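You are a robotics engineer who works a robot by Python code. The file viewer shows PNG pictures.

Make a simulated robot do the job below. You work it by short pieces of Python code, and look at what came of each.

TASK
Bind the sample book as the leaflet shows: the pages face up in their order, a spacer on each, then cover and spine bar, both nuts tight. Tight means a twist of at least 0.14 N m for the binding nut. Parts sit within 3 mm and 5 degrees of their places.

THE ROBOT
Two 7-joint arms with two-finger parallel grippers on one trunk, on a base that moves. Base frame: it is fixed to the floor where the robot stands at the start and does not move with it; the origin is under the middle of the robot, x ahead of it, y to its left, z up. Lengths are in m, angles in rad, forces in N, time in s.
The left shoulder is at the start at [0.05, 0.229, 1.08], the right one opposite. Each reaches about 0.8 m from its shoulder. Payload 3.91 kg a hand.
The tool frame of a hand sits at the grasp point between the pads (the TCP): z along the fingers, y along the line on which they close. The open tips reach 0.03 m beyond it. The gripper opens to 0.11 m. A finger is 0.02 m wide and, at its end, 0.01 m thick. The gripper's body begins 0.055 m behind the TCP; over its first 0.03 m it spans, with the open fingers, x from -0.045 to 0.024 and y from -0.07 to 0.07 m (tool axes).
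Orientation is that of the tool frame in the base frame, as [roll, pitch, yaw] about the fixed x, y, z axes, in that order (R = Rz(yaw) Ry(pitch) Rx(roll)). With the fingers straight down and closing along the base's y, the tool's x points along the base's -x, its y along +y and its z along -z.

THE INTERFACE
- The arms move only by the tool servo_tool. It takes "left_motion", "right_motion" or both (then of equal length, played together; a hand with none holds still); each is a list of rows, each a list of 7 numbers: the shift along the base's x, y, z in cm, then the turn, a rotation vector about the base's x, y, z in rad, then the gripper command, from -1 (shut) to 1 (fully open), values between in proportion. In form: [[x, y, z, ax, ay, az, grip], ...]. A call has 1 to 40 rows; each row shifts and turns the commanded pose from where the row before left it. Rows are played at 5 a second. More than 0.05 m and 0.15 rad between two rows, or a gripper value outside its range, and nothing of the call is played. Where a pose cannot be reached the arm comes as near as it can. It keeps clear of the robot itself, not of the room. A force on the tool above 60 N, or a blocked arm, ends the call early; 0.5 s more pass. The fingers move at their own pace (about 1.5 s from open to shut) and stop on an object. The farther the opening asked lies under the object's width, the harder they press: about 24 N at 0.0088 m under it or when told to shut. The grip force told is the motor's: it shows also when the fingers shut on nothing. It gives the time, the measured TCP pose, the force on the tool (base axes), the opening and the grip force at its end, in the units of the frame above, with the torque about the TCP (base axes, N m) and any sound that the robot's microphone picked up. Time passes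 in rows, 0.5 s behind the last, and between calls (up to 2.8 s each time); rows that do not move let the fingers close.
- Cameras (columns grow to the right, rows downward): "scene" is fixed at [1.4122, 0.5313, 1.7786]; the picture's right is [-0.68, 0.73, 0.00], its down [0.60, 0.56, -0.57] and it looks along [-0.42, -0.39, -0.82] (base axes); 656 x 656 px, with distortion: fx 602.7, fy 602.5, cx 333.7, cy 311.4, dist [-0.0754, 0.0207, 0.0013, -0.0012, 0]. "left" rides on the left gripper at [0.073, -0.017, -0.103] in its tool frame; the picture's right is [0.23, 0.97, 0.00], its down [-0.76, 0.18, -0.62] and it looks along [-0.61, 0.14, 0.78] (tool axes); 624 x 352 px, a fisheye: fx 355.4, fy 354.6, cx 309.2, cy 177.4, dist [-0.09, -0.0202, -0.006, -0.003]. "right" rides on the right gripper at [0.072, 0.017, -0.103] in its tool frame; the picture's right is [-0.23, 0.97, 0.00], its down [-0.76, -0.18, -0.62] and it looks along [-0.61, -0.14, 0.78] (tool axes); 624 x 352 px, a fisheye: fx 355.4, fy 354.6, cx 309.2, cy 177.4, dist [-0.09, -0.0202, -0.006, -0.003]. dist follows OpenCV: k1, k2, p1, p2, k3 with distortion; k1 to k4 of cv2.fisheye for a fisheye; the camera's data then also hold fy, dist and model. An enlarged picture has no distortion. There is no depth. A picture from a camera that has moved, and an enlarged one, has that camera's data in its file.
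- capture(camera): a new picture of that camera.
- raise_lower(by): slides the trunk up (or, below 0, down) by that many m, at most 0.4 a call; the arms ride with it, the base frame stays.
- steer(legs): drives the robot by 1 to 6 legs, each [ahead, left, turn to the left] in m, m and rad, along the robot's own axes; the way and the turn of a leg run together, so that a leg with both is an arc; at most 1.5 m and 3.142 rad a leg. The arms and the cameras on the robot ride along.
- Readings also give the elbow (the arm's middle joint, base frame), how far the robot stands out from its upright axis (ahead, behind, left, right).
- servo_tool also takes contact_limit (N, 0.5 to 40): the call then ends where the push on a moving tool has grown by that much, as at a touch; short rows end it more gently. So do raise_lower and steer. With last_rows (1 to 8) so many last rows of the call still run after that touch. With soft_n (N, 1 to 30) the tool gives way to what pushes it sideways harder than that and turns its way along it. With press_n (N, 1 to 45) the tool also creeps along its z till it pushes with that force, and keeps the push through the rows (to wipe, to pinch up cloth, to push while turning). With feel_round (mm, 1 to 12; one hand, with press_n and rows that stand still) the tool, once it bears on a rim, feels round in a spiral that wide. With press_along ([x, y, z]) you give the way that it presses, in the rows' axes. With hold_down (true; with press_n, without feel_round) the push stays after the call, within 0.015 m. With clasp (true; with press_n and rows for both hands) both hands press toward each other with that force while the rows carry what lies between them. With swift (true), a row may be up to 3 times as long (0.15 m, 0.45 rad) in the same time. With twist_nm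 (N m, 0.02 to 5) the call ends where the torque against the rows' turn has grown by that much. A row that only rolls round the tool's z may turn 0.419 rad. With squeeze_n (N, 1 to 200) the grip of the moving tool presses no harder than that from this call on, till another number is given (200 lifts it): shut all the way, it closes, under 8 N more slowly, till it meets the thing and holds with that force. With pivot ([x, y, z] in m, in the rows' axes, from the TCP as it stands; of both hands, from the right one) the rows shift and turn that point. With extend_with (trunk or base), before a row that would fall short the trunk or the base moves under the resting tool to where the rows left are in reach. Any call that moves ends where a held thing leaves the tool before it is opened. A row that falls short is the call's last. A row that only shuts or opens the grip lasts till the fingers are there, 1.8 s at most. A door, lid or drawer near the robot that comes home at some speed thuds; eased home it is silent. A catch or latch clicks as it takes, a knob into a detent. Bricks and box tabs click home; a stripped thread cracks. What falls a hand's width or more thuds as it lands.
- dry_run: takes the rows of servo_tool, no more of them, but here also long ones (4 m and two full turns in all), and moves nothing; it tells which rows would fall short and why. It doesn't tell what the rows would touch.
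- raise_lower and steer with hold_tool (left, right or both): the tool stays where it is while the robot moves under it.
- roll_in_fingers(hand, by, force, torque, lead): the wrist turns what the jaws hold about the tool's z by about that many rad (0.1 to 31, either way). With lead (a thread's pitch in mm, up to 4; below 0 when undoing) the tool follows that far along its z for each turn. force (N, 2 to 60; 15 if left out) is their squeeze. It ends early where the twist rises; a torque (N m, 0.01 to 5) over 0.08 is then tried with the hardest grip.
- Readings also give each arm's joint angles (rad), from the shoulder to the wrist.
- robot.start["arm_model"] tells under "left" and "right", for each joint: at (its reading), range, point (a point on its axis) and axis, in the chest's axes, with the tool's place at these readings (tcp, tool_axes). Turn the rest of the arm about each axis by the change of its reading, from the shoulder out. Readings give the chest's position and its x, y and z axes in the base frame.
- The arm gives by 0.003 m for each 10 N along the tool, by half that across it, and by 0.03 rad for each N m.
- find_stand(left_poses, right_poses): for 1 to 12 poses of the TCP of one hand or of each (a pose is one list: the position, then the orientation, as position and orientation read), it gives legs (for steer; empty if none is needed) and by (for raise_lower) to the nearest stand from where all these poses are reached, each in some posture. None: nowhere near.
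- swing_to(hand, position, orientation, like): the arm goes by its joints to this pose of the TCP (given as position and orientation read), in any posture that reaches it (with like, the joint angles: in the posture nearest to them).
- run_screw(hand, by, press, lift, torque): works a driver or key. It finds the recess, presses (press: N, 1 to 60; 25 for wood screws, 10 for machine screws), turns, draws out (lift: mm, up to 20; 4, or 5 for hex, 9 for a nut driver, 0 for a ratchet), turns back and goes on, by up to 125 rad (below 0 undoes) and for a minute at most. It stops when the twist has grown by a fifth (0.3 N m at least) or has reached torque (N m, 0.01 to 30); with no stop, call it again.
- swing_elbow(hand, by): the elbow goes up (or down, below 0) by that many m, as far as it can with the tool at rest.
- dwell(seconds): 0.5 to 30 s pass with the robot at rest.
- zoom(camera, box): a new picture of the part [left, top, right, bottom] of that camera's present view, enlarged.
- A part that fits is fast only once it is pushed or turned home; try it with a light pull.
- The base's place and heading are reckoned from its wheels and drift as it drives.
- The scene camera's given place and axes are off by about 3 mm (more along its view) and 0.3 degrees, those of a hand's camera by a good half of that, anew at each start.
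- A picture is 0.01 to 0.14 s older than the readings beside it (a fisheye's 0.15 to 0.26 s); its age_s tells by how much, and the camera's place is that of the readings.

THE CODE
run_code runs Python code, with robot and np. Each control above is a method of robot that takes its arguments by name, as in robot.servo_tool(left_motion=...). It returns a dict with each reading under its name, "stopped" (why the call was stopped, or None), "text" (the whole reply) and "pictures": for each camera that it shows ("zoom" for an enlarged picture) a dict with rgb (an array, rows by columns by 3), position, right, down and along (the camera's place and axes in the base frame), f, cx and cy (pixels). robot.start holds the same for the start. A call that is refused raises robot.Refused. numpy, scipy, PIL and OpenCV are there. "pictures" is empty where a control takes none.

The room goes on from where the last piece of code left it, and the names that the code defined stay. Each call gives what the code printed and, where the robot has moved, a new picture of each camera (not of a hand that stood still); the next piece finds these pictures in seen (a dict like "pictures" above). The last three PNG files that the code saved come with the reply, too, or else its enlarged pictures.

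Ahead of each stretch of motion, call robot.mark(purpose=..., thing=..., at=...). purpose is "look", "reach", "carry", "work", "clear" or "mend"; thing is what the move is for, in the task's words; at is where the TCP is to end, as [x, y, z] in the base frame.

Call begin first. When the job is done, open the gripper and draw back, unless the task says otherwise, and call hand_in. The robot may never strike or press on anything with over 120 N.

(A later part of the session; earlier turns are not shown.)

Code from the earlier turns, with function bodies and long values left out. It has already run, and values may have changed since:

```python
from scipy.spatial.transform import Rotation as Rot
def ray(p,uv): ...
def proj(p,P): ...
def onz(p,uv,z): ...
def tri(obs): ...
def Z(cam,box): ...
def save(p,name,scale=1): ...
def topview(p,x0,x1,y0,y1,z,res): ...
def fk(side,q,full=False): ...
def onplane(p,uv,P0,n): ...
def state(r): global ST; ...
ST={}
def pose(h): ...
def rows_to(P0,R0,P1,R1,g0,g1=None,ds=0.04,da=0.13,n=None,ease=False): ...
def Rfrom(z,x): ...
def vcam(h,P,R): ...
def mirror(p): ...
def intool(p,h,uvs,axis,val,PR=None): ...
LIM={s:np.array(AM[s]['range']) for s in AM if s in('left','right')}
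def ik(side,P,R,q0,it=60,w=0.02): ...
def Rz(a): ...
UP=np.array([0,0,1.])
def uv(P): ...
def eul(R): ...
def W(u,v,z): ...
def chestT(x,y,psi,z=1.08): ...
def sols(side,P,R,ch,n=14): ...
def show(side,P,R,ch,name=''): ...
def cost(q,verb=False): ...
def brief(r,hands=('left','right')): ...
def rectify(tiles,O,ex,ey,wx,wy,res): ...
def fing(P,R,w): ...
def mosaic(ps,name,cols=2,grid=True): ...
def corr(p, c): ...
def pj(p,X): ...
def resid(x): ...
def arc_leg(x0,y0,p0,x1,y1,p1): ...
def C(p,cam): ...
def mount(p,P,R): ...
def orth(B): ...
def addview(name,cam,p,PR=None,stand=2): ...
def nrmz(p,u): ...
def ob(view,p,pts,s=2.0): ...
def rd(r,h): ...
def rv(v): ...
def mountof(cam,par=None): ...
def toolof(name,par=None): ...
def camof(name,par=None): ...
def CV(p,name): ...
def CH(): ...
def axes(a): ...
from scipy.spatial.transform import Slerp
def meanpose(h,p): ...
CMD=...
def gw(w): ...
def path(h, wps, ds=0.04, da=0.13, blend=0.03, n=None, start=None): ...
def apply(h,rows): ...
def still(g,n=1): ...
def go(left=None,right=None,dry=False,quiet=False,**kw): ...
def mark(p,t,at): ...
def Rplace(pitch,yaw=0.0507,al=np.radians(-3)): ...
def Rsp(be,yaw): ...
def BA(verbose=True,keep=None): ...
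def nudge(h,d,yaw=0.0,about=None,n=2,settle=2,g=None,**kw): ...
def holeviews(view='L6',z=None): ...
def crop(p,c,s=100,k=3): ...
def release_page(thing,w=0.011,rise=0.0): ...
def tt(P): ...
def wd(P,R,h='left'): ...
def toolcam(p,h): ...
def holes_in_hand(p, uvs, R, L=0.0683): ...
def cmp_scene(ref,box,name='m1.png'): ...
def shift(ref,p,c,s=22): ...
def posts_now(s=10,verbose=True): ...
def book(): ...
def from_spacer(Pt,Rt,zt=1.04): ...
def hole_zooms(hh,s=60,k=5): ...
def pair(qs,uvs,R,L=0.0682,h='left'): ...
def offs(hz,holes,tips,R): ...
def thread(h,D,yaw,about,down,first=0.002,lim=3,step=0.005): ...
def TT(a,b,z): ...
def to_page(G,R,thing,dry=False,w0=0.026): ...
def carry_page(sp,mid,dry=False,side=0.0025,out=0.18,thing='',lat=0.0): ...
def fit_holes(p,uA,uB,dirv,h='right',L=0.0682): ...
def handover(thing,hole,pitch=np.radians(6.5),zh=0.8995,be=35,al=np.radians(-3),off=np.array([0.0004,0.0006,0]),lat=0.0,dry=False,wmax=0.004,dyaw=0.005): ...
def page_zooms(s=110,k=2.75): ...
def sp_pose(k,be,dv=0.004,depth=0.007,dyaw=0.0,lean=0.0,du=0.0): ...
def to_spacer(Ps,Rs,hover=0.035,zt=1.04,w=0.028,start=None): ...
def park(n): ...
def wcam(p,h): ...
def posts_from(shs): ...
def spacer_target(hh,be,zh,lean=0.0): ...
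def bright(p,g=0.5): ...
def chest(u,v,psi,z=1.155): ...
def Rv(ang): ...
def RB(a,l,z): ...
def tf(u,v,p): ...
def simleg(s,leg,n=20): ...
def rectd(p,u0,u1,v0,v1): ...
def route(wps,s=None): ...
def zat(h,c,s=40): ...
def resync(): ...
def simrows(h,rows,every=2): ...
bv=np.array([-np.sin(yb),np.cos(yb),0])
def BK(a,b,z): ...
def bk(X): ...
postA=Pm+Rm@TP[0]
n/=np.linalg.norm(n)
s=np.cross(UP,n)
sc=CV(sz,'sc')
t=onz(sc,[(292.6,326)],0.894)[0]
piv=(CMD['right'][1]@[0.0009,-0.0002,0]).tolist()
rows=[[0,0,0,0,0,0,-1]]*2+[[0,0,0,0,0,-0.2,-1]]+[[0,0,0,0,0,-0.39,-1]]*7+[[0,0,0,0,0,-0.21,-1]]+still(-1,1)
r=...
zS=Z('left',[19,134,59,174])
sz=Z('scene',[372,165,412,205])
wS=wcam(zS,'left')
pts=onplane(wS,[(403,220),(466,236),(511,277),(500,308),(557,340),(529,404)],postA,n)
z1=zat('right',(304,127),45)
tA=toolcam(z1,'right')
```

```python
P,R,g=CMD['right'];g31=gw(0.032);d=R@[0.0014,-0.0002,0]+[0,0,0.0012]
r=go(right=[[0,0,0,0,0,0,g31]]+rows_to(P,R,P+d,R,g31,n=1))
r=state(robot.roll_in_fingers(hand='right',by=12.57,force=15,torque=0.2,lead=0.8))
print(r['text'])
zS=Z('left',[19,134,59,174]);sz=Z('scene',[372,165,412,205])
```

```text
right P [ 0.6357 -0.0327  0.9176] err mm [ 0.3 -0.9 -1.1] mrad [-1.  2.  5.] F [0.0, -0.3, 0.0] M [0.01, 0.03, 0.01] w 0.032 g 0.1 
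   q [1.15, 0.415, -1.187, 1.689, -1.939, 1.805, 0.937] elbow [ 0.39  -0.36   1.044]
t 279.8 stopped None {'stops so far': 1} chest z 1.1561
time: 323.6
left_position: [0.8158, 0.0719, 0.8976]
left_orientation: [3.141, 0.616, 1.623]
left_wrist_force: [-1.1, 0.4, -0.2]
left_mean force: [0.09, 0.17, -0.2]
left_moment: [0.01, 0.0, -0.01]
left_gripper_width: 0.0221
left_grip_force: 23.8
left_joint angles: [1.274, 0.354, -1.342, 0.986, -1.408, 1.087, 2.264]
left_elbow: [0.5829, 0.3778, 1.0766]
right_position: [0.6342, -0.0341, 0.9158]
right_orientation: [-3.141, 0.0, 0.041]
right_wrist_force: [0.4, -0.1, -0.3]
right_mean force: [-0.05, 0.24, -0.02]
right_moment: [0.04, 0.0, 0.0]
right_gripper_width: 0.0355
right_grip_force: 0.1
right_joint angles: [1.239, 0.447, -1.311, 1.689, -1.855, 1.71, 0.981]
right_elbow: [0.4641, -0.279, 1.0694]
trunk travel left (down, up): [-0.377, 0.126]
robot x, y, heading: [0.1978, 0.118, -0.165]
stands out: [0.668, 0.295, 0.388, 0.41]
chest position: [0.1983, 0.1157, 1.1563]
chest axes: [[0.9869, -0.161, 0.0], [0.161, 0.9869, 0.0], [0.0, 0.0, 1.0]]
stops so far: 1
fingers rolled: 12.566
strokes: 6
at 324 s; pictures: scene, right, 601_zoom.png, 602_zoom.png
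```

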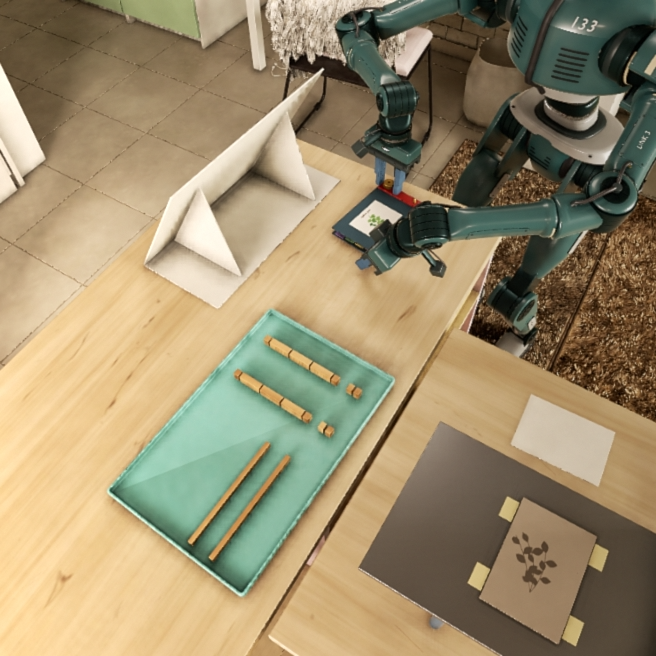

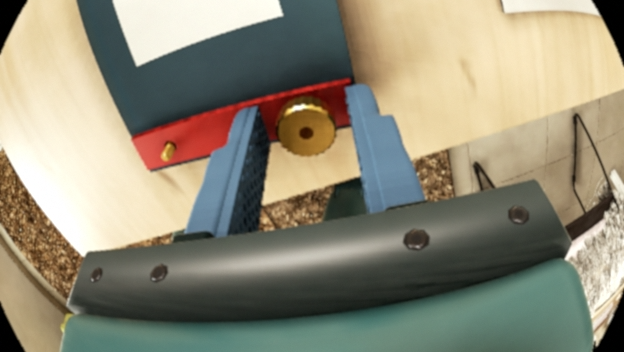

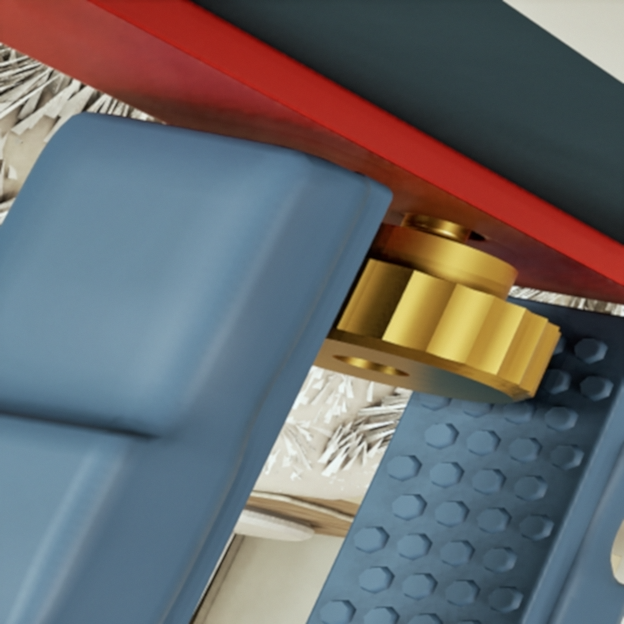

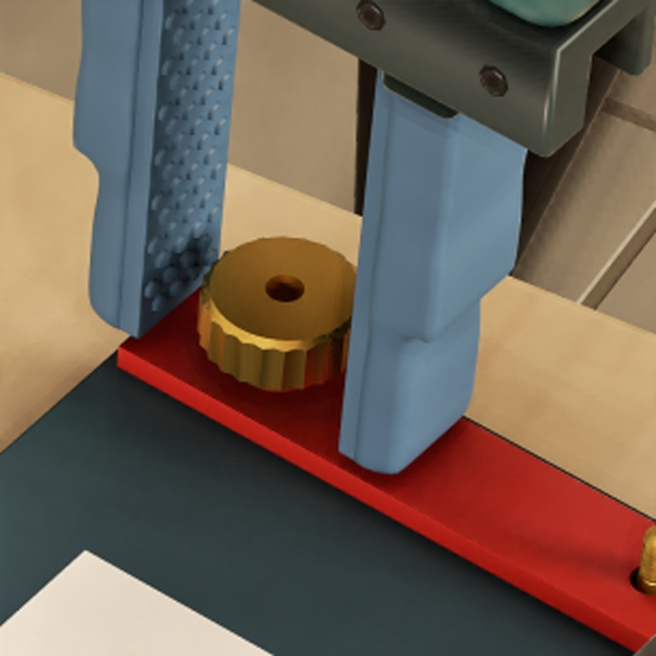

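```python
wS=wcam(zS,'left');pts=onplane(wS,[(405,220),(470,235),(485,239),(517,270),(506,300),(561,330),(534,397),(371,365)],postA,n)
print(np.c_[(pts-postA)@s,(pts-postA)[:,2]].round(4)*1000)
sc=CV(sz,'sc');t0=onz(sc,[(118,346)],0.8839)[0];print('bar corner',t0,onz(CV(sz,'sc'),[(130,347)],0.8839)[0])
z1=zat('right',(304,127),45);tA=toolcam(z1,'right');print(proj(tA,[[0,0,0.016],[0,0,0.017],[0,0,0.018]]))
z2=zat('left',(42,148),8)
```

```text
[[-0.7 -8.8]
 [ 4.2 -9.2]
 [ 5.4 -9.3]
 [ 8.7 -7. ]
 [ 8.9 -3.6]
 [13.8 -2. ]
 [14.   5.8]
 [ 1.6  6.8]]
bar corner [ 0.6403 -0.0564  0.8839] [ 0.6392 -0.055   0.8839]
[[328.8369 366.3818]
 [328.9665 357.5555]
 [329.0947 348.8276]]
at 324 s; pictures: 604_zoom.png, 605_zoom.png
```

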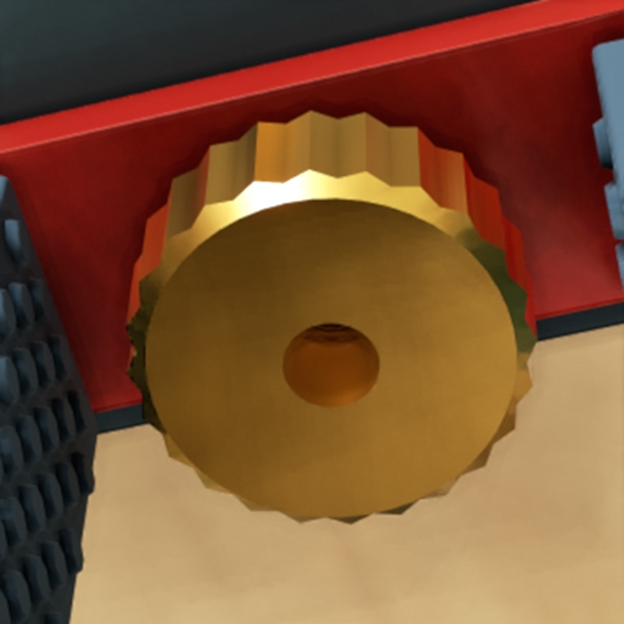

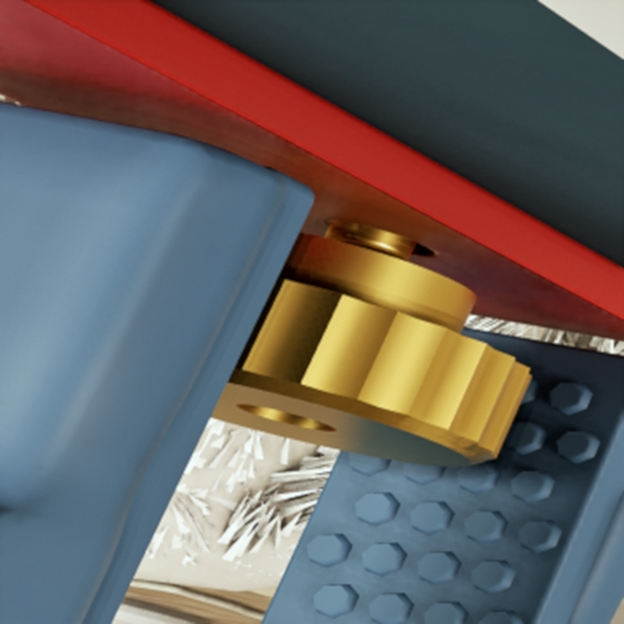

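```python
CMD['right'][0],CMD['right'][1]=pose('right');g35=gw(0.0355);CMD['right'][2]=g35
r=go(right=[[0,0,0.25,0,0,0,g35]])
r=state(robot.roll_in_fingers(hand='right',by=31,force=15,torque=0.2,lead=0.8))
print(r['text'][r['text'].find('left_wrist'):])
zS=Z('left',[19,134,59,174]);sz=Z('scene',[372,165,412,205])
```

```text
right P [ 0.6342 -0.0341  0.9183] err mm [0. 0. 0.] mrad [0. 0. 0.] F [0.5, 0.8, 0.4] M [0.04, 0.02, -0.02] w 0.0355 g 0.1 
   q [1.243, 0.45, -1.307, 1.696, -1.85, 1.716, 0.986] elbow [ 0.396 -0.37   1.07 ]
t 324.0 stopped None {'stops so far': 1} chest z 1.1563
left_wrist_force: [0.2, -0.1, -1.1]
left_mean force: [0.17, 0.08, -0.29]
left_moment: [0.04, -0.03, 0.0]
left_gripper_width: 0.0221
left_grip_force: 24.4
left_joint angles: [1.274, 0.354, -1.342, 0.983, -1.408, 1.087, 2.262]
left_elbow: [0.5829, 0.3778, 1.0766]
right_position: [0.6336, -0.0329, 0.9171]
right_orientation: [-3.14, -0.002, 0.691]
right_wrist_force: [-0.8, -0.6, 0.4]
right_mean force: [0.17, 0.03, -0.28]
right_moment: [0.0, 0.0, 0.02]
right_gripper_width: 0.0355
right_grip_force: 0.0
right_joint angles: [1.299, 0.461, -1.382, 1.696, -1.805, 1.66, 0.349]
right_elbow: [0.4646, -0.2821, 1.0861]
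trunk travel left (down, up): [-0.377, 0.126]
robot x, y, heading: [0.1978, 0.118, -0.165]
stands out: [0.668, 0.295, 0.387, 0.412]
chest position: [0.1983, 0.1157, 1.1563]
chest axes: [[0.9869, -0.161, 0.0], [0.161, 0.9869, 0.0], [0.0, 0.0, 1.0]]
stops so far: 1
fingers rolled: 9.791
strokes: 6
stopped: the twist at the wrist rose to the torque asked for
at 367 s; pictures: scene, right, 608_zoom.png, 609_zoom.png
```

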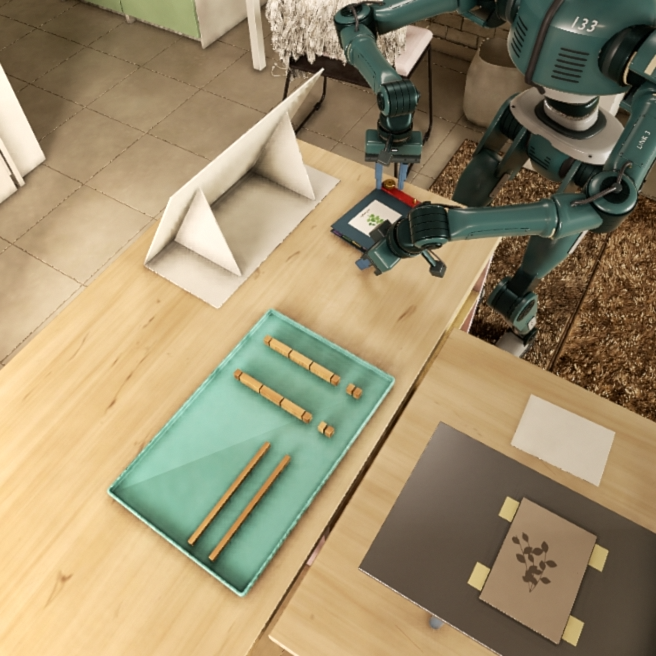

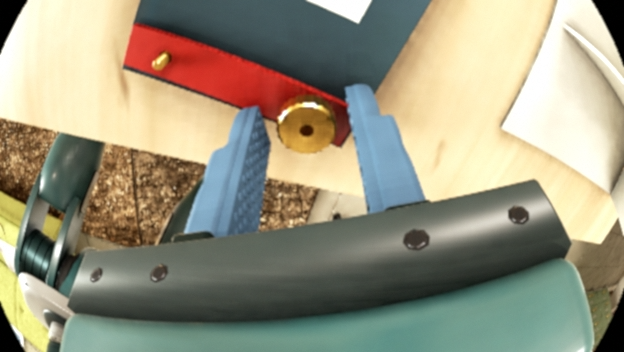

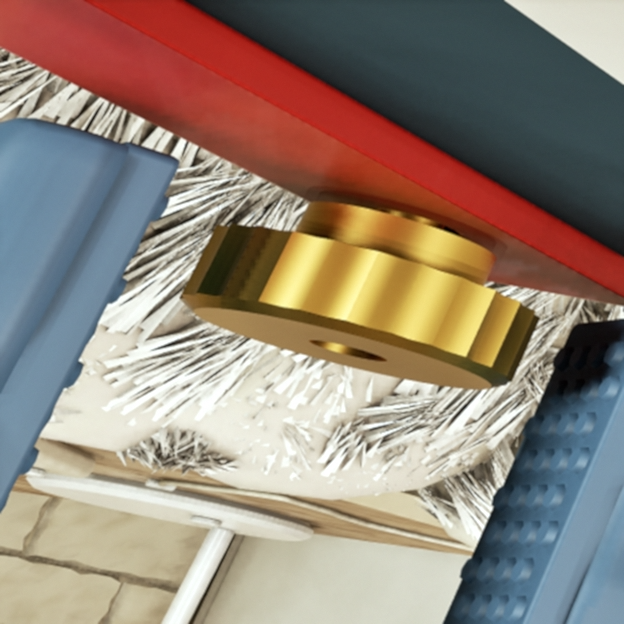

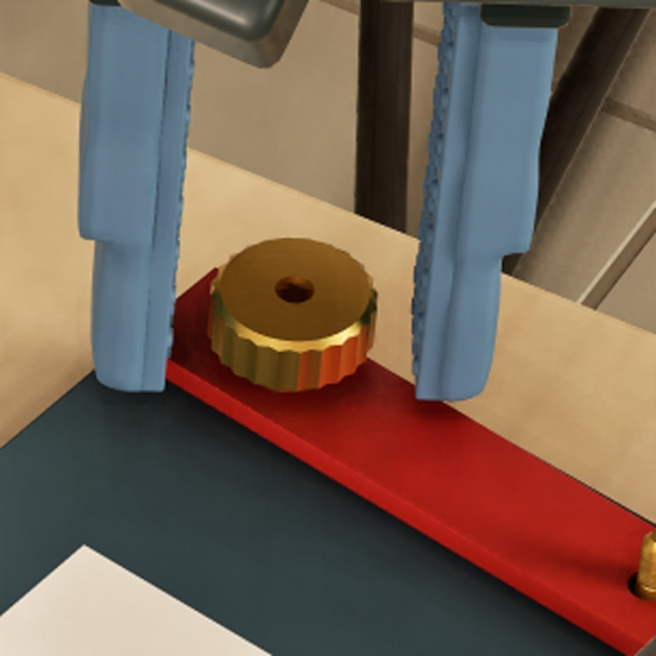

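```python
z2=Z('left',[36,142,54,156]);q=dict(z2);mosaic([crop(z2,(312,312),200,3)],'m1.png')
z3=Z('left',[0,40,330,200]);print(r.keys())
```

```text
dict_keys(['stopped', 'text', 'time', 'left_position', 'left_orientation', 'left_wrist_force', 'left_mean force', 'left_moment', 'left_gripper_width', 'left_grip_force', 'left_joint angles', 'left_elbow', 'right_position', 'right_orientation', 'right_wrist_force', 'right_mean force', 'right_moment', 'right_gripper_width', 'right_grip_force', 'right_joint angles', 'right_elbow', 'trunk travel left (down, up)', 'robot x, y, heading', 'stands out', 'chest position', 'chest axes', 'stops so far', 'fingers rolled', 'strokes', 'pictures'])
at 367 s; pictures: none, as the robot has not moved
```

View /tmp

```text
4.0K	/tmp
```

```python
z2=Z('left',[36,140,56,160]);z3=Z('left',[0,40,280,170])
```

```text
at 367 s; pictures: 613_zoom.png, 614_zoom.png
```

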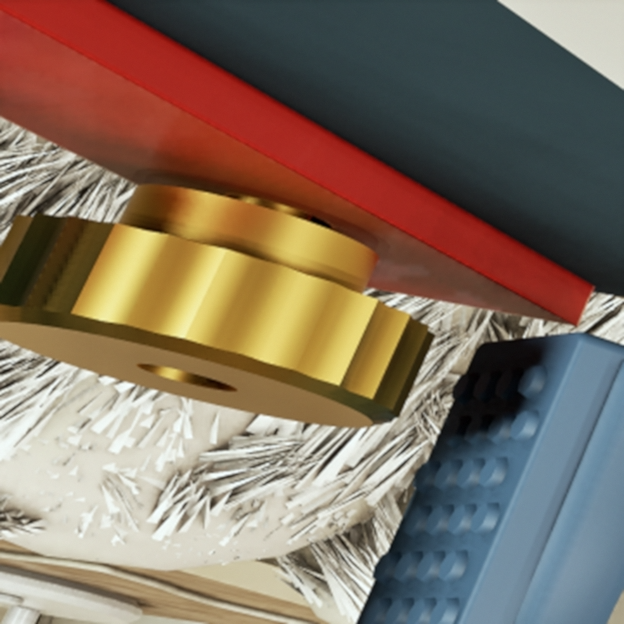

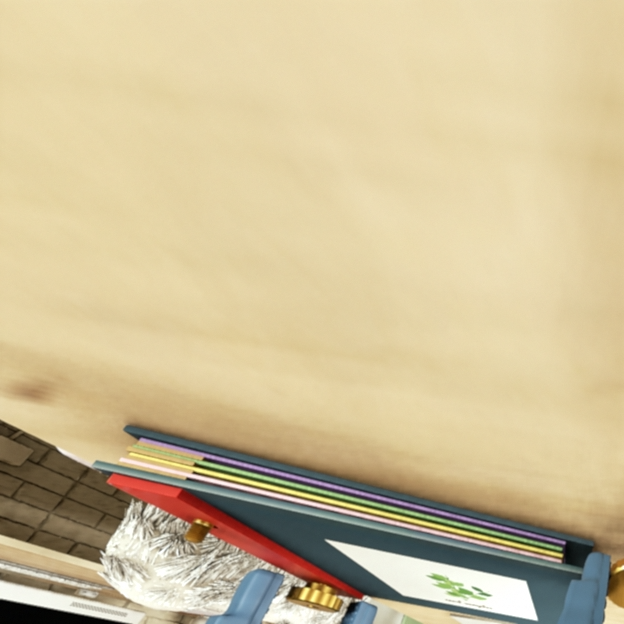

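```python
CMD['right'][0],CMD['right'][1]=pose('right')
k0=zat('right',(305,128),45);zb0=Z('scene',[325,165,435,275])
r=go(right=[[0,0,0,0,0,0,-1]]+[[0,0,0,0,0,-0.015,-1]]*12+still(-1,2),twist_nm=0.2)
print(ST['right_orientation'],ST['left_wrist_force'],r.get('left_mean force'));print([l for l in r['text'].split('\n') if 'sound' in l or 'stopp' in l or 'twist' in l])
k1=zat('right',(305,128),45);zb1=Z('scene',[325,165,435,275]);mosaic([k0,k1],'m1.png');mosaic([zb0,zb1],'m2.png')
```

```text
right P [ 0.6335 -0.0327  0.9171] err mm [0. 0. 0.] mrad [0. 0. 0.] F [-0.9, 0.5, 0.7] M [0.01, 0.02, 0.01] w 0.0222 g 23.6 
   q [1.299, 0.461, -1.382, 1.696, -1.805, 1.66, 0.365] elbow [ 0.395 -0.374  1.086]
t 368.6 stopped stopped in row 4 (right hand): the torque grew by the amount asked; the commanded pose is now the measured one {'stops so far': 1, 'stopped in row 4 (right hand)': 'the torque grew by the amount asked; the commanded pose is now the measured one'} chest z 1.1563
[-3.139, -0.004, 0.676] [1.1, -0.3, 0.1] None
['stopped in row 4 (right hand): the torque grew by the amount asked; the commanded pose is now the measured one']
at 369 s; pictures: scene, right, m1.png, m2.png
```

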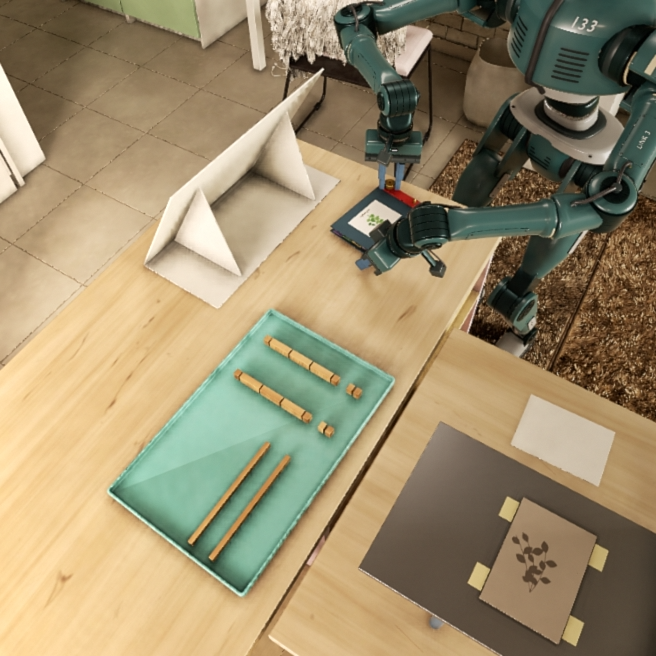

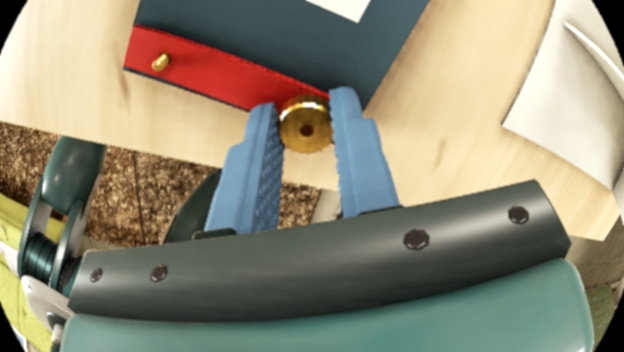

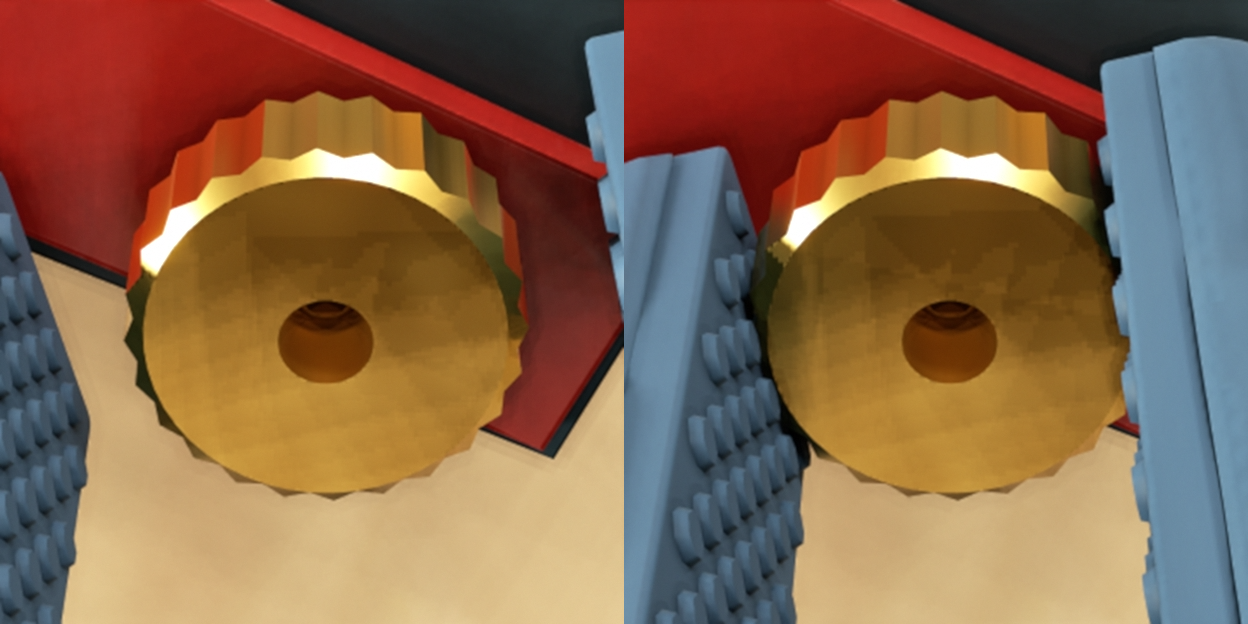

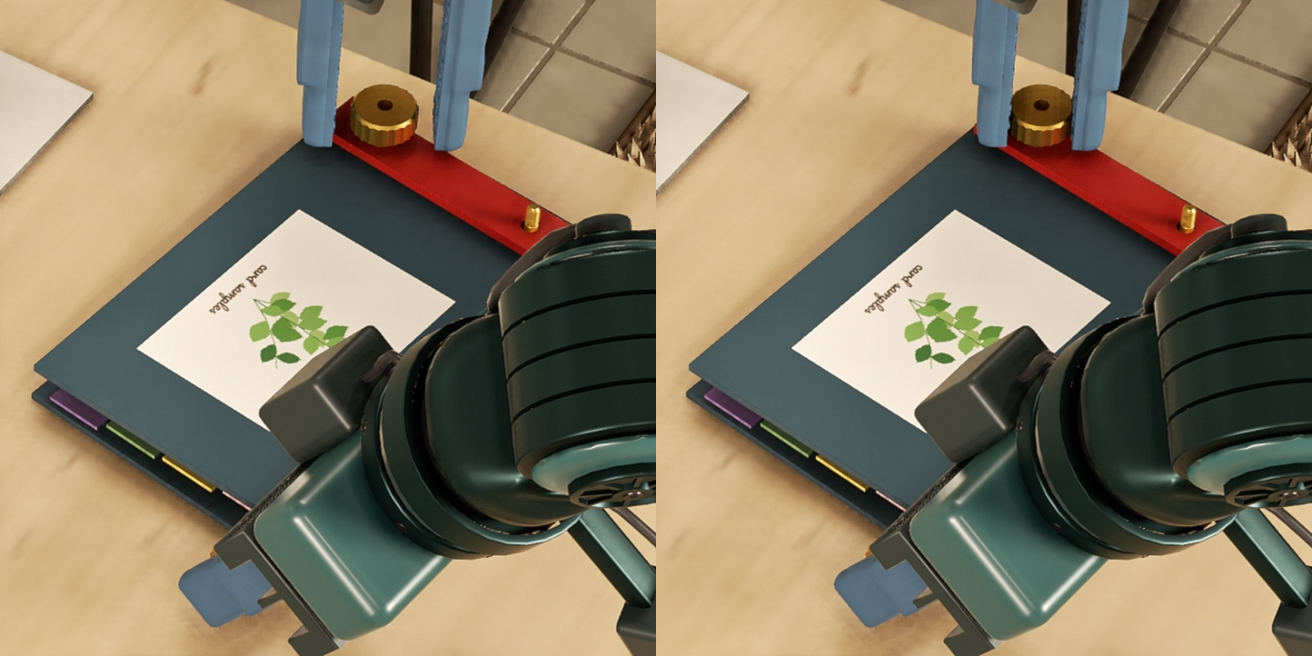

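```python
zB=zat('right',(160,61),20);wB=wcam(zB,'right');Pm,Rm=meanpose('right',zB)
NA=onz(wcam(k1,'right'),[(950-624,341)],Pm[2]-0.0195)[0];print('nut A top',NA,Pm)
Bn=onz(wB,[(312,312)],0.8905)[0];print(Bn,np.linalg.norm((Bn-NA)[:2]))
pit=np.radians(18);ya=0.035+np.radians(18);zd=np.array([np.cos(ya)*np.cos(pit),np.sin(ya)*np.cos(pit),-np.sin(pit)]);RH=Rfrom(zd,UP)
hd=np.array([np.cos(ya),np.sin(ya),0])
tipH=np.array([NA[0],NA[1],0.893])-hd*(0.0125+0.003+0.006);PH=tipH-0.03*zd
show('right',PH,RH,CH(),'brace')
P,R,g=CMD['right'];g34=gw(0.034);g4=gw(0.004)
Rmid=Slerp([0,1],Rot.from_matrix([R,RH]))(0.55).as_matrix()
Rr=path('right',[(P+[0,0,0.022],R,g34),(P+[-0.04,-0.012,0.028],Rmid,gw(0.02)),(PH+[-0.012,-0.004,0.006],RH,g4),(PH,RH,g4)],start=(P,R,g34),ds=0.025,da=0.13,blend=0.012)
Rr=[[0,0,0,0,0,0,g34]]*3+Rr
P,R,g=CMD['left'];RBl=Rv(np.radians(70));HB=np.array([Bn[0],Bn[1],0.8934+0.0325+0.036])
L=path('left',[(P+[0.003,0,0.04],R,-1),(HB+[0.05,0.05,0.01],RBl,-1),(HB,RBl,-1)],n=len(Rr)-3,ds=0.03,blend=0.025);L=still(-1,3)+L
print(len(Rr),len(L));go(left=L,right=Rr,dry=True);simrows('right',Rr,2);simrows('left',L,3)
```

```text
nut A top [ 0.6325 -0.0326  0.8975] [ 0.6331 -0.0322  0.917 ]
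[0.6351 0.0367 0.8905] 0.06938472337075328
brace wrist dist 0.283
    [-0.33 -0.06 -0.13  2.31 -2.67  0.86 -0.55] elbow uv [ 0.11 -0.11  0.86]
    [ 0.19  0.85 -0.89  2.31 -0.28 -0.72 -2.14] elbow uv [ 0.15 -0.39  0.95]
    [ 0.7   0.98 -1.46  2.31 -0.46 -0.84 -1.69] elbow uv [ 0.21 -0.43  1.01]
16 16
16 every row is in reach
right 0 [ 0.612 -0.165  0.917] tip z 0.887 [ 1.32  0.46 -1.41  1.7  -1.78  1.64  0.37] 0.0 [ 0.4  -0.37  1.09]
right 2 [ 0.612 -0.165  0.917] tip z 0.887 [ 1.37  0.47 -1.47  1.7  -1.75  1.6   0.38] 0.0 [ 0.4  -0.38  1.1 ]
right 4 [ 0.609 -0.166  0.937] tip z 0.907 [ 1.43  0.52 -1.49  1.77 -1.73  1.55  0.43] 0.0 [ 0.39 -0.39  1.12]
right 6 [ 0.594 -0.167  0.942] tip z 0.913 [ 1.4   0.67 -1.49  2.02 -1.9   1.36  0.59] 0.0 [ 0.35 -0.42  1.12]
right 8 [ 0.579 -0.168  0.944] tip z 0.918 [ 1.33  0.81 -1.5   2.22 -2.17  1.21  0.76] 0.0 [ 0.31 -0.44  1.1 ]
right 10 [ 0.567 -0.169  0.938] tip z 0.917 [ 1.18  0.93 -1.5   2.36 -2.56  1.07  0.95] 0.0 [ 0.27 -0.45  1.08]
right 12 [ 0.558 -0.171  0.923] tip z 0.908 [ 0.66  0.96 -1.19  2.41 -2.85  0.97  0.97] 0.0694 [ 0.21 -0.43  1.01]
right 14 [ 0.554 -0.173  0.907] tip z 0.897 [-0.27  0.31 -0.3   2.34 -2.85  0.72 -0.06] 0.0043 [ 0.09 -0.22  0.86]
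right 15 [ 0.562 -0.172  0.902] tip z 0.893 [-0.26  0.25 -0.29  2.31 -2.83  0.73 -0.13] 0.0 [ 0.1  -0.2   0.86]
left 0 [ 0.815 -0.101  0.898] tip z 0.874 [ 1.28  0.35 -1.35  0.97 -1.4   1.09  2.26] 0.0 [0.65 0.24 1.08]
left 3 [ 0.815 -0.102  0.91 ] tip z 0.885 [ 1.31  0.35 -1.35  0.98 -1.39  1.1   2.27] 0.0 [0.65 0.24 1.08]
left 6 [ 0.786 -0.092  0.947] tip z 0.920 [ 1.42  0.39 -1.43  1.16 -1.44  1.23  2.39] 0.0 [0.66 0.25 1.12]
left 9 [ 0.732 -0.074  0.961] tip z 0.931 [ 1.54  0.39 -1.55  1.37 -1.5   1.39  2.49] 0.0 [0.66 0.25 1.15]
left 12 [ 0.676 -0.068  0.969] tip z 0.939 [ 1.64  0.33 -1.65  1.53 -1.5   1.51  2.58] 0.0 [0.66 0.23 1.18]
left 15 [ 0.629 -0.098  0.962] tip z 0.932 [ 1.66  0.22 -1.69  1.57 -1.48  1.47  2.72] 0.0 [0.65 0.2  1.18]
at 369 s; pictures: scene, 621_zoom.png
```

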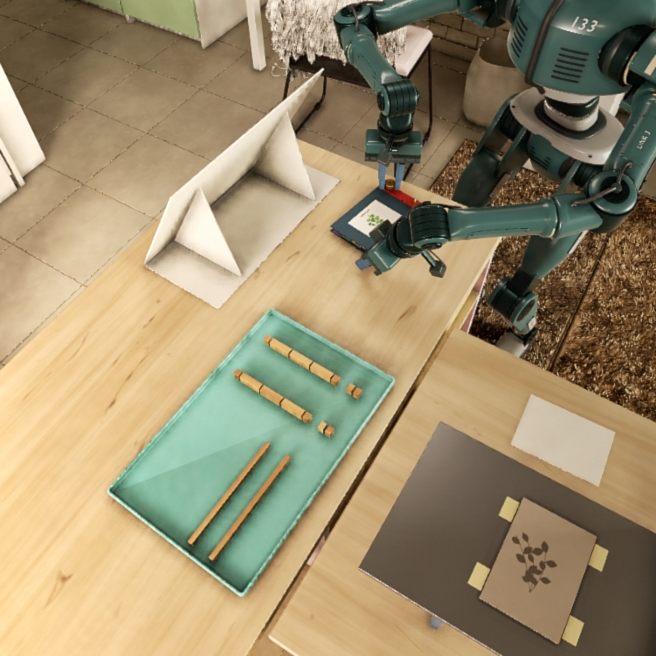

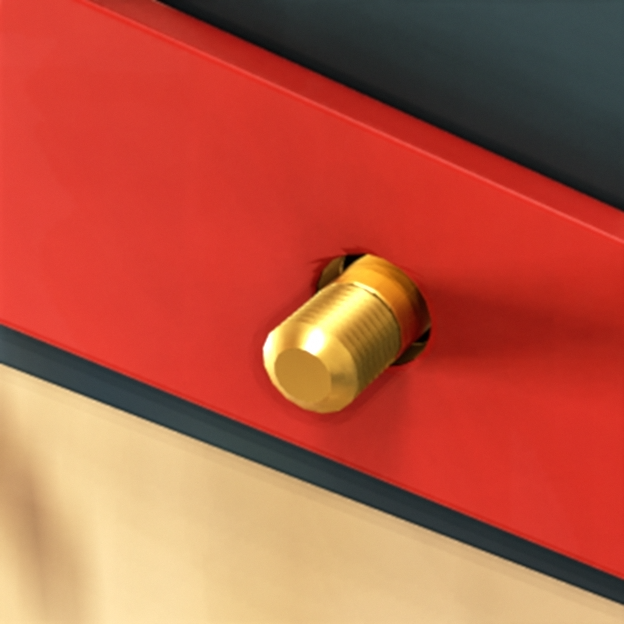

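```python
Bn=onz(wB,[(304,376)],0.8915)[0];print(Bn,np.linalg.norm((Bn-NA)[:2]))
def boxpts(x,y,z,n=(3,5,4)): return np.array(np.meshgrid(np.linspace(*x,n[0]),np.linspace(*y,n[1]),np.linspace(*z,n[2]))).reshape(3,-1).T
ang=np.linspace(0,2*np.pi,12,endpoint=False)
HP=np.vstack([boxpts((-0.01,0.01),(-0.013,0.013),(-0.055,0.03)),boxpts((-0.025,0.024),(-0.057,0.057),(-0.115,-0.055)),boxpts((-0.045,-0.02),(-0.018,0.018),(-0.095,-0.055)),boxpts((0.06,0.1),(0,0.036),(-0.13,-0.092))]+[np.c_[0.043*np.cos(ang),0.043*np.sin(ang),np.full(12,z)] for z in(-0.13,-0.16,-0.19,-0.225)])
def sweepclr(X):
    rr=np.hypot(X[:,0]-Bn[0],X[:,1]-Bn[1]);out=[]
    for r0,z0,z1 in((0.035,0.885,0.97),(0.064,0.97,1.035),(0.105,1.003,1.06),(0.05,1.03,1.16)):
        out.append(np.hypot(np.maximum(rr-r0,0),np.maximum(0,np.maximum(z0-X[:,2],X[:,2]-z1))).min())
    return min(out)
def standclr(X):
    Q=uv(X);return np.hypot(np.maximum(0.622-Q[:,0],0),np.maximum(Q[:,1]+0.28+0.04*np.clip((Q[:,2]-0.86)/0.27,0,1),0)).min()
c,Rc=CH();q0=np.array(ST['right_joint angles']);P0,R0=CMD['right'][:2];res=[]
for az in(10,20,30,40,50):
  for pit in(25,35,45):
    for roll in(-60,-40,-20,0,20,40,60,90):
        ya=np.radians(az)+0.035;p=np.radians(pit);zd=np.array([np.cos(ya)*np.cos(p),np.sin(ya)*np.cos(p),-np.sin(p)]);hd=np.array([np.cos(ya),np.sin(ya),0])
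        R=Rfrom(zd,UP)@Rz(np.radians(roll));P=np.array([NA[0],NA[1],0.894])-hd*0.019-0.03*zd;X=P+HP@R.T
        cl=sweepclr(X);sc_=standclr(X)
        if cl<0.015 or sc_<0.04: continue
        q=q0.copy();sl=Slerp([0,1],Rot.from_matrix([R0,R]));mg=9;em=0
        for t in np.linspace(0.125,1,8):
            q,e=ik('right',Rc.T@(P0+(P-P0)*t+[0,0,0.03*np.sin(np.pi*t)]-c),Rc.T@sl(t).as_matrix(),q,it=14,w=0.003);em=max(em,e);mg=min(mg,np.min(np.minimum(q-LIM['right'][:,0],LIM['right'][:,1]-q)))
        print(az,pit,roll,'sweep %.3f stand %.3f margin %.2f err %.4f'%(cl,sc_,mg,em),q.round(2),'rot %.2f'%np.linalg.norm(Rot.from_matrix(R@R0.T).as_rotvec()))
```

```text
[0.6318 0.0362 0.8915] 0.06888378137370087
10 25 0 sweep 0.017 stand 0.111 margin 0.01 err 0.2428 [ 0.67  0.87 -1.36  2.43 -2.85  1.19  1.27] rot 1.21
10 25 20 sweep 0.027 stand 0.109 margin 0.01 err 0.2354 [ 0.5   0.83 -1.18  2.43 -2.85  1.16  1.49] rot 1.37
10 25 40 sweep 0.016 stand 0.108 margin 0.01 err 0.2248 [ 0.33  0.77 -0.99  2.42 -2.85  1.13  1.68] rot 1.58
10 25 60 sweep 0.016 stand 0.109 margin 0.01 err 0.2091 [ 0.16  0.67 -0.81  2.41 -2.85  1.09  1.84] rot 1.82
20 25 -60 sweep 0.016 stand 0.105 margin 0.01 err 0.1383 [ 0.39  0.91 -1.    2.36 -2.85  0.85 -0.11] rot 1.34
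20 25 0 sweep 0.025 stand 0.103 margin 0.01 err 0.0953 [ 0.18  0.79 -0.76  2.35 -2.85  0.84  0.69] rot 1.16
20 25 20 sweep 0.032 stand 0.105 margin 0.01 err 0.0853 [ 0.14  0.76 -0.71  2.34 -2.85  0.84  0.98] rot 1.28
20 25 40 sweep 0.022 stand 0.104 margin 0.01 err 0.0770 [ 0.11  0.73 -0.68  2.34 -2.85  0.84  1.28] rot 1.47
20 25 60 sweep 0.018 stand 0.105 margin 0.01 err 0.0664 [ 0.07  0.69 -0.63  2.34 -2.85  0.84  1.56] rot 1.69
20 25 90 sweep 0.021 stand 0.109 margin 0.01 err 0.0509 [ 0.02  0.63 -0.57  2.34 -2.85  0.85  1.99] rot 2.08
30 25 -60 sweep 0.027 stand 0.089 margin 0.01 err 0.0280 [ 0.45  1.   -1.    2.28 -2.85  0.58 -0.3 ] rot 1.43
30 25 -40 sweep 0.020 stand 0.084 margin 0.01 err 0.0253 [ 0.44  1.   -0.99  2.28 -2.85  0.58  0.04] rot 1.26
30 25 -20 sweep 0.023 stand 0.088 margin 0.01 err 0.0191 [ 0.42  0.99 -0.97  2.28 -2.85  0.58  0.37] rot 1.15
30 25 0 sweep 0.032 stand 0.085 margin 0.01 err 0.0136 [ 0.4   0.98 -0.94  2.28 -2.85  0.58  0.69] rot 1.14
30 25 20 sweep 0.035 stand 0.086 margin 0.01 err 0.0087 [ 0.38  0.98 -0.92  2.28 -2.85  0.59  1.02] rot 1.21
30 25 40 sweep 0.025 stand 0.081 margin 0.01 err 0.0043 [ 0.37  0.97 -0.91  2.28 -2.85  0.59  1.35] rot 1.37
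30 25 60 sweep 0.022 stand 0.085 margin 0.01 err 0.0002 [ 0.35  0.96 -0.89  2.28 -2.85  0.59  1.68] rot 1.57
30 25 90 sweep 0.023 stand 0.098 margin 0.07 err 0.0000 [ 0.28  0.93 -0.8   2.28 -2.8   0.61  2.11] rot 1.95
30 35 20 sweep 0.019 stand 0.076 margin 0.17 err 0.0000 [ 0.74  1.01 -1.2   2.29 -2.69  0.76  1.08] rot 1.06
40 25 -60 sweep 0.031 stand 0.072 margin 0.07 err 0.0000 [ 0.87  1.12 -1.41  2.19 -2.79  0.3  -0.29] rot 1.54
40 25 -40 sweep 0.029 stand 0.066 margin 0.16 err 0.0000 [ 0.79  1.11 -1.32  2.19 -2.7   0.31 -0.06] rot 1.34
40 25 -20 sweep 0.032 stand 0.068 margin 0.24 err 0.0000 [ 0.71  1.1  -1.24  2.19 -2.62  0.33  0.19] rot 1.19
40 25 0 sweep 0.037 stand 0.067 margin 0.29 err 0.0000 [ 0.64  1.09 -1.16  2.19 -2.56  0.35  0.45] rot 1.13
40 25 20 sweep 0.038 stand 0.067 margin 0.31 err 0.0000 [ 0.58  1.07 -1.08  2.19 -2.5   0.37  0.72] rot 1.16
40 25 40 sweep 0.028 stand 0.058 margin 0.32 err 0.0000 [ 0.52  1.06 -1.02  2.19 -2.45  0.39  1.  ] rot 1.28
40 25 60 sweep 0.026 stand 0.062 margin 0.32 err 0.0000 [ 0.48  1.04 -0.96  2.19 -2.41  0.41  1.29] rot 1.47
40 25 90 sweep 0.026 stand 0.073 margin 0.32 err 0.0000 [ 0.42  1.02 -0.89  2.19 -2.37  0.43  1.75] rot 1.82
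40 35 20 sweep 0.026 stand 0.060 margin 0.30 err 0.0000 [ 0.78  1.05 -1.18  2.21 -2.35  0.6   0.7 ] rot 1.00
40 35 40 sweep 0.015 stand 0.043 margin 0.30 err 0.0000 [ 0.73  1.04 -1.12  2.21 -2.33  0.62  1.02] rot 1.14
50 25 -60 sweep 0.034 stand 0.057 margin 0.31 err 0.0000 [ 1.32  1.11 -1.89  2.08 -1.88  0.03 -1.12] rot 1.65
50 25 -40 sweep 0.036 stand 0.047 margin 0.33 err 0.0000 [ 1.12  1.13 -1.65  2.08 -1.68  0.12 -1.03] rot 1.43
50 25 -20 sweep 0.038 stand 0.048 margin 0.35 err 0.0000 [ 0.93  1.12 -1.43  2.08 -1.67  0.21 -0.73] rot 1.26
50 25 0 sweep 0.040 stand 0.050 margin 0.38 err 0.0000 [ 0.81  1.11 -1.29  2.08 -1.68  0.26 -0.41] rot 1.15
50 25 20 sweep 0.040 stand 0.047 margin 0.40 err 0.0000 [ 0.72  1.1  -1.18  2.08 -1.69  0.3  -0.08] rot 1.14
50 25 90 sweep 0.031 stand 0.046 margin 0.43 err 0.0000 [ 0.58  1.06 -1.    2.08 -1.7   0.38  1.12] rot 1.69
50 35 -60 sweep 0.017 stand 0.058 margin 0.33 err 0.0000 [ 1.09  1.09 -1.5   2.11 -1.89  0.42 -1.11] rot 1.56
50 35 0 sweep 0.018 stand 0.050 margin 0.39 err 0.0000 [ 0.87  1.07 -1.24  2.11 -1.88  0.53 -0.14] rot 0.98
50 35 20 sweep 0.029 stand 0.045 margin 0.40 err 0.0000 [ 0.82  1.06 -1.18  2.11 -1.88  0.55  0.2 ] rot 0.96
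at 369 s; pictures: none, as the robot has not moved
```

```python
ya=np.radians(39)+0.035;p=np.radians(31);zd=np.array([np.cos(ya)*np.cos(p),np.sin(ya)*np.cos(p),-np.sin(p)]);hd=np.array([np.cos(ya),np.sin(ya),0])
RH=Rfrom(zd,UP)@Rz(np.radians(12));tipH=np.array([NA[0],NA[1],0.8975])-hd*(0.0125+0.005);PH=tipH-0.03*zd
X=PH+HP@RH.T;print(sweepclr(X),standclr(X),X[:,2].min())
P,R,g=CMD['right'];g2=gw(0.002)
Rmid=Slerp([0,1],Rot.from_matrix([R,RH]))(0.5).as_matrix()
Rr=path('right',[(P+[0,0,0.02],R,g34),(PH+[0.004,0.004,0.026],Rmid,gw(0.018)),(PH,RH,g2)],start=(P,R,g34),ds=0.02,da=0.12,blend=0.01)
Rr=[[0,0,0,0,0,0,g34]]+Rr
def lowest(h,rows,wfun=lambda g:(g+1)*0.055):
    P,R,g=CMD[h]
    for i,w in enumerate(rows):
        P=P+np.array(w[:3])/100;R=Rot.from_rotvec(w[3:6]).as_matrix()@R;o=wfun(w[6])/2
        F=np.array([[x,s_*y,0.03] for x in(-0.01,0.01) for s_ in(1,-1) for y in(o,o+0.01)])@R.T+P
        rr=np.hypot(F[:,0]-NA[0],F[:,1]-NA[1]);print(i,'low z %.4f'%F[:,2].min(),'nut clr %.4f'%np.hypot(np.maximum(rr-0.0125,0),np.maximum(F[:,2]-0.8975,0)).min(),'w %.3f'%(2*o))
lowest('right',Rr)
P,R,g=CMD['left'];RBl=Rv(np.radians(60));HB=np.array([Bn[0]+0.001,Bn[1],0.892+0.0335+0.036])
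L=path('left',[(P+[0.003,0,0.04],R,-1),(HB+[0.06,0.05,0.008],RBl,-1),(HB,RBl,-1)],n=len(Rr)+2,ds=0.03,blend=0.025);L=still(-1,1)+L
print(len(Rr),len(L));go(left=L,right=Rr,dry=True);simrows('right',Rr,2)
```

```text
0.03251382157798195 0.06510093336460615 0.8867988422774727
0 low z 0.8870 nut clr 0.0062 w 0.034
1 low z 0.8966 nut clr 0.0062 w 0.034
2 low z 0.9048 nut clr 0.0101 w 0.032
3 low z 0.9058 nut clr 0.0123 w 0.029
4 low z 0.9056 nut clr 0.0141 w 0.025
5 low z 0.9057 nut clr 0.0166 w 0.022
6 low z 0.9047 nut clr 0.0179 w 0.018
7 low z 0.9016 nut clr 0.0169 w 0.014
8 low z 0.8968 nut clr 0.0140 w 0.011
9 low z 0.8926 nut clr 0.0115 w 0.007
10 low z 0.8889 nut clr 0.0092 w 0.004
11 low z 0.8872 nut clr 0.0082 w 0.002
12 15
15 every row is in reach
right 0 [ 0.612 -0.165  0.917] tip z 0.887 [ 1.32  0.46 -1.41  1.7  -1.78  1.64  0.37] 0.0 [ 0.4  -0.37  1.09]
right 2 [ 0.609 -0.167  0.936] tip z 0.906 [ 1.38  0.51 -1.44  1.76 -1.74  1.59  0.4 ] 0.0 [ 0.39 -0.39  1.11]
right 4 [ 0.594 -0.175  0.938] tip z 0.909 [ 1.34  0.7  -1.41  1.97 -1.82  1.37  0.46] 0.0 [ 0.34 -0.42  1.1 ]
right 6 [ 0.581 -0.181  0.937] tip z 0.911 [ 1.24  0.87 -1.38  2.12 -1.95  1.13  0.5 ] 0.0 [ 0.29 -0.44  1.09]
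right 8 [ 0.576 -0.184  0.927] tip z 0.905 [ 1.09  1.   -1.36  2.21 -2.14  0.86  0.56] 0.0 [ 0.24 -0.45  1.08]
right 10 [ 0.574 -0.186  0.916] tip z 0.899 [ 0.87  1.07 -1.29  2.22 -2.41  0.57  0.66] 0.0 [ 0.21 -0.45  1.05]
right 11 [ 0.574 -0.186  0.913] tip z 0.897 [ 0.79  1.08 -1.24  2.22 -2.48  0.5   0.69] 0.0 [ 0.2  -0.45  1.05]
at 369 s; pictures: scene
```

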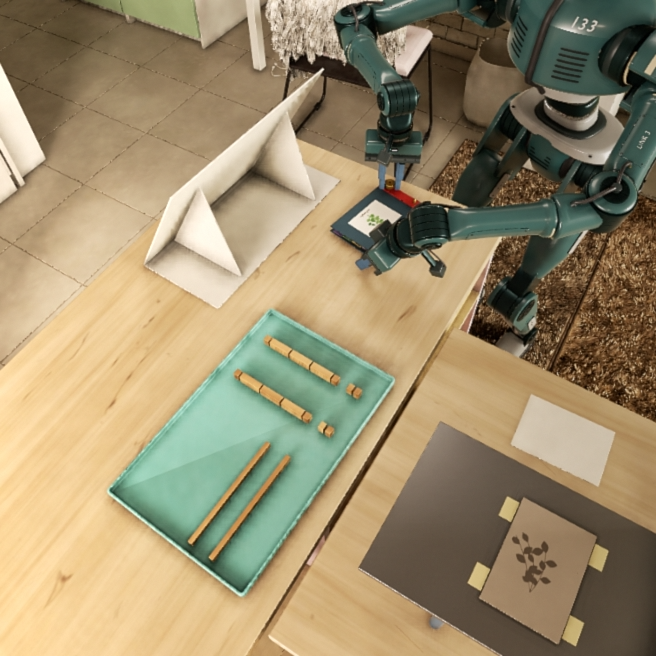

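```python
mark('clear','binding nut',CMD['right'][0]+[0,0,0.02])
r=go(right=Rr[:1],quiet=True)
P,R,g=CMD['left']
L=path('left',[(P+[0.004,0,0.004],R,-1),(P+[0.004,0,0.04],R,-1),(HB+[0.06,0.05,0.008],RBl,-1),(HB,RBl,-1)],n=15,ds=0.03,blend=0.02)
L=[[0.3,0,0.1,0,0,0,-1]]+path('left',[(P+[0.004,0,0.04],R,-1),(HB+[0.06,0.05,0.008],RBl,-1),(HB,RBl,-1)],n=14,ds=0.03,blend=0.022,start=(P+[0.003,0,0.001],R,-1))
mark('carry','binding nut',HB-[0,0,0.04])
r=go(left=L+still(-1,2),right=Rr[1:])
pl=robot.capture(camera='left')['pictures']['left'];c=proj(wcam(pl,'left'),[Bn,NA]);print(c)
zA=zat('left',c[0]+[0,20],45);sz=Z('scene',[372,160,432,220])
```

```text
t 369.2 stopped None {'left_mean force': [0.5, -0.25, -0.15], 'right_mean force': [-0.08, 0.03, -0.22], 'stops so far': 1} chest z 1.1563
left P [0.6313 0.0365 0.9617] err mm [-1.5  0.3  0.2] mrad [-6.  4. -3.] F [-0.3, -0.6, -0.5] M [-0.03, -0.04, 0.05] w 0.0221 g 23.8 
   q [1.557, 0.236, -1.574, 1.59, -1.581, 1.559, 2.562] elbow [0.652 0.205 1.154]
right P [ 0.5987 -0.0613  0.9125] err mm [-1.1 -0.3 -0.5] mrad [-4.  2. -3.] F [0.5, -0.7, -0.4] M [0.03, 0.02, -0.02] w 0.0 g 18.7 
   q [0.688, 1.059, -1.127, 2.222, -2.442, 0.541, 0.609] elbow [ 0.192 -0.444  1.033]
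t 372.7 stopped None {'left_mean force': [-0.13, 0.04, -0.18], 'right_mean force': [0.17, -0.05, 0.32], 'stops so far': 1} chest z 1.1563
[[312.4462  78.9081]
 [346.1088 183.8913]]
at 373 s; pictures: scene, right, left, 629_zoom.png, 630_zoom.png
```

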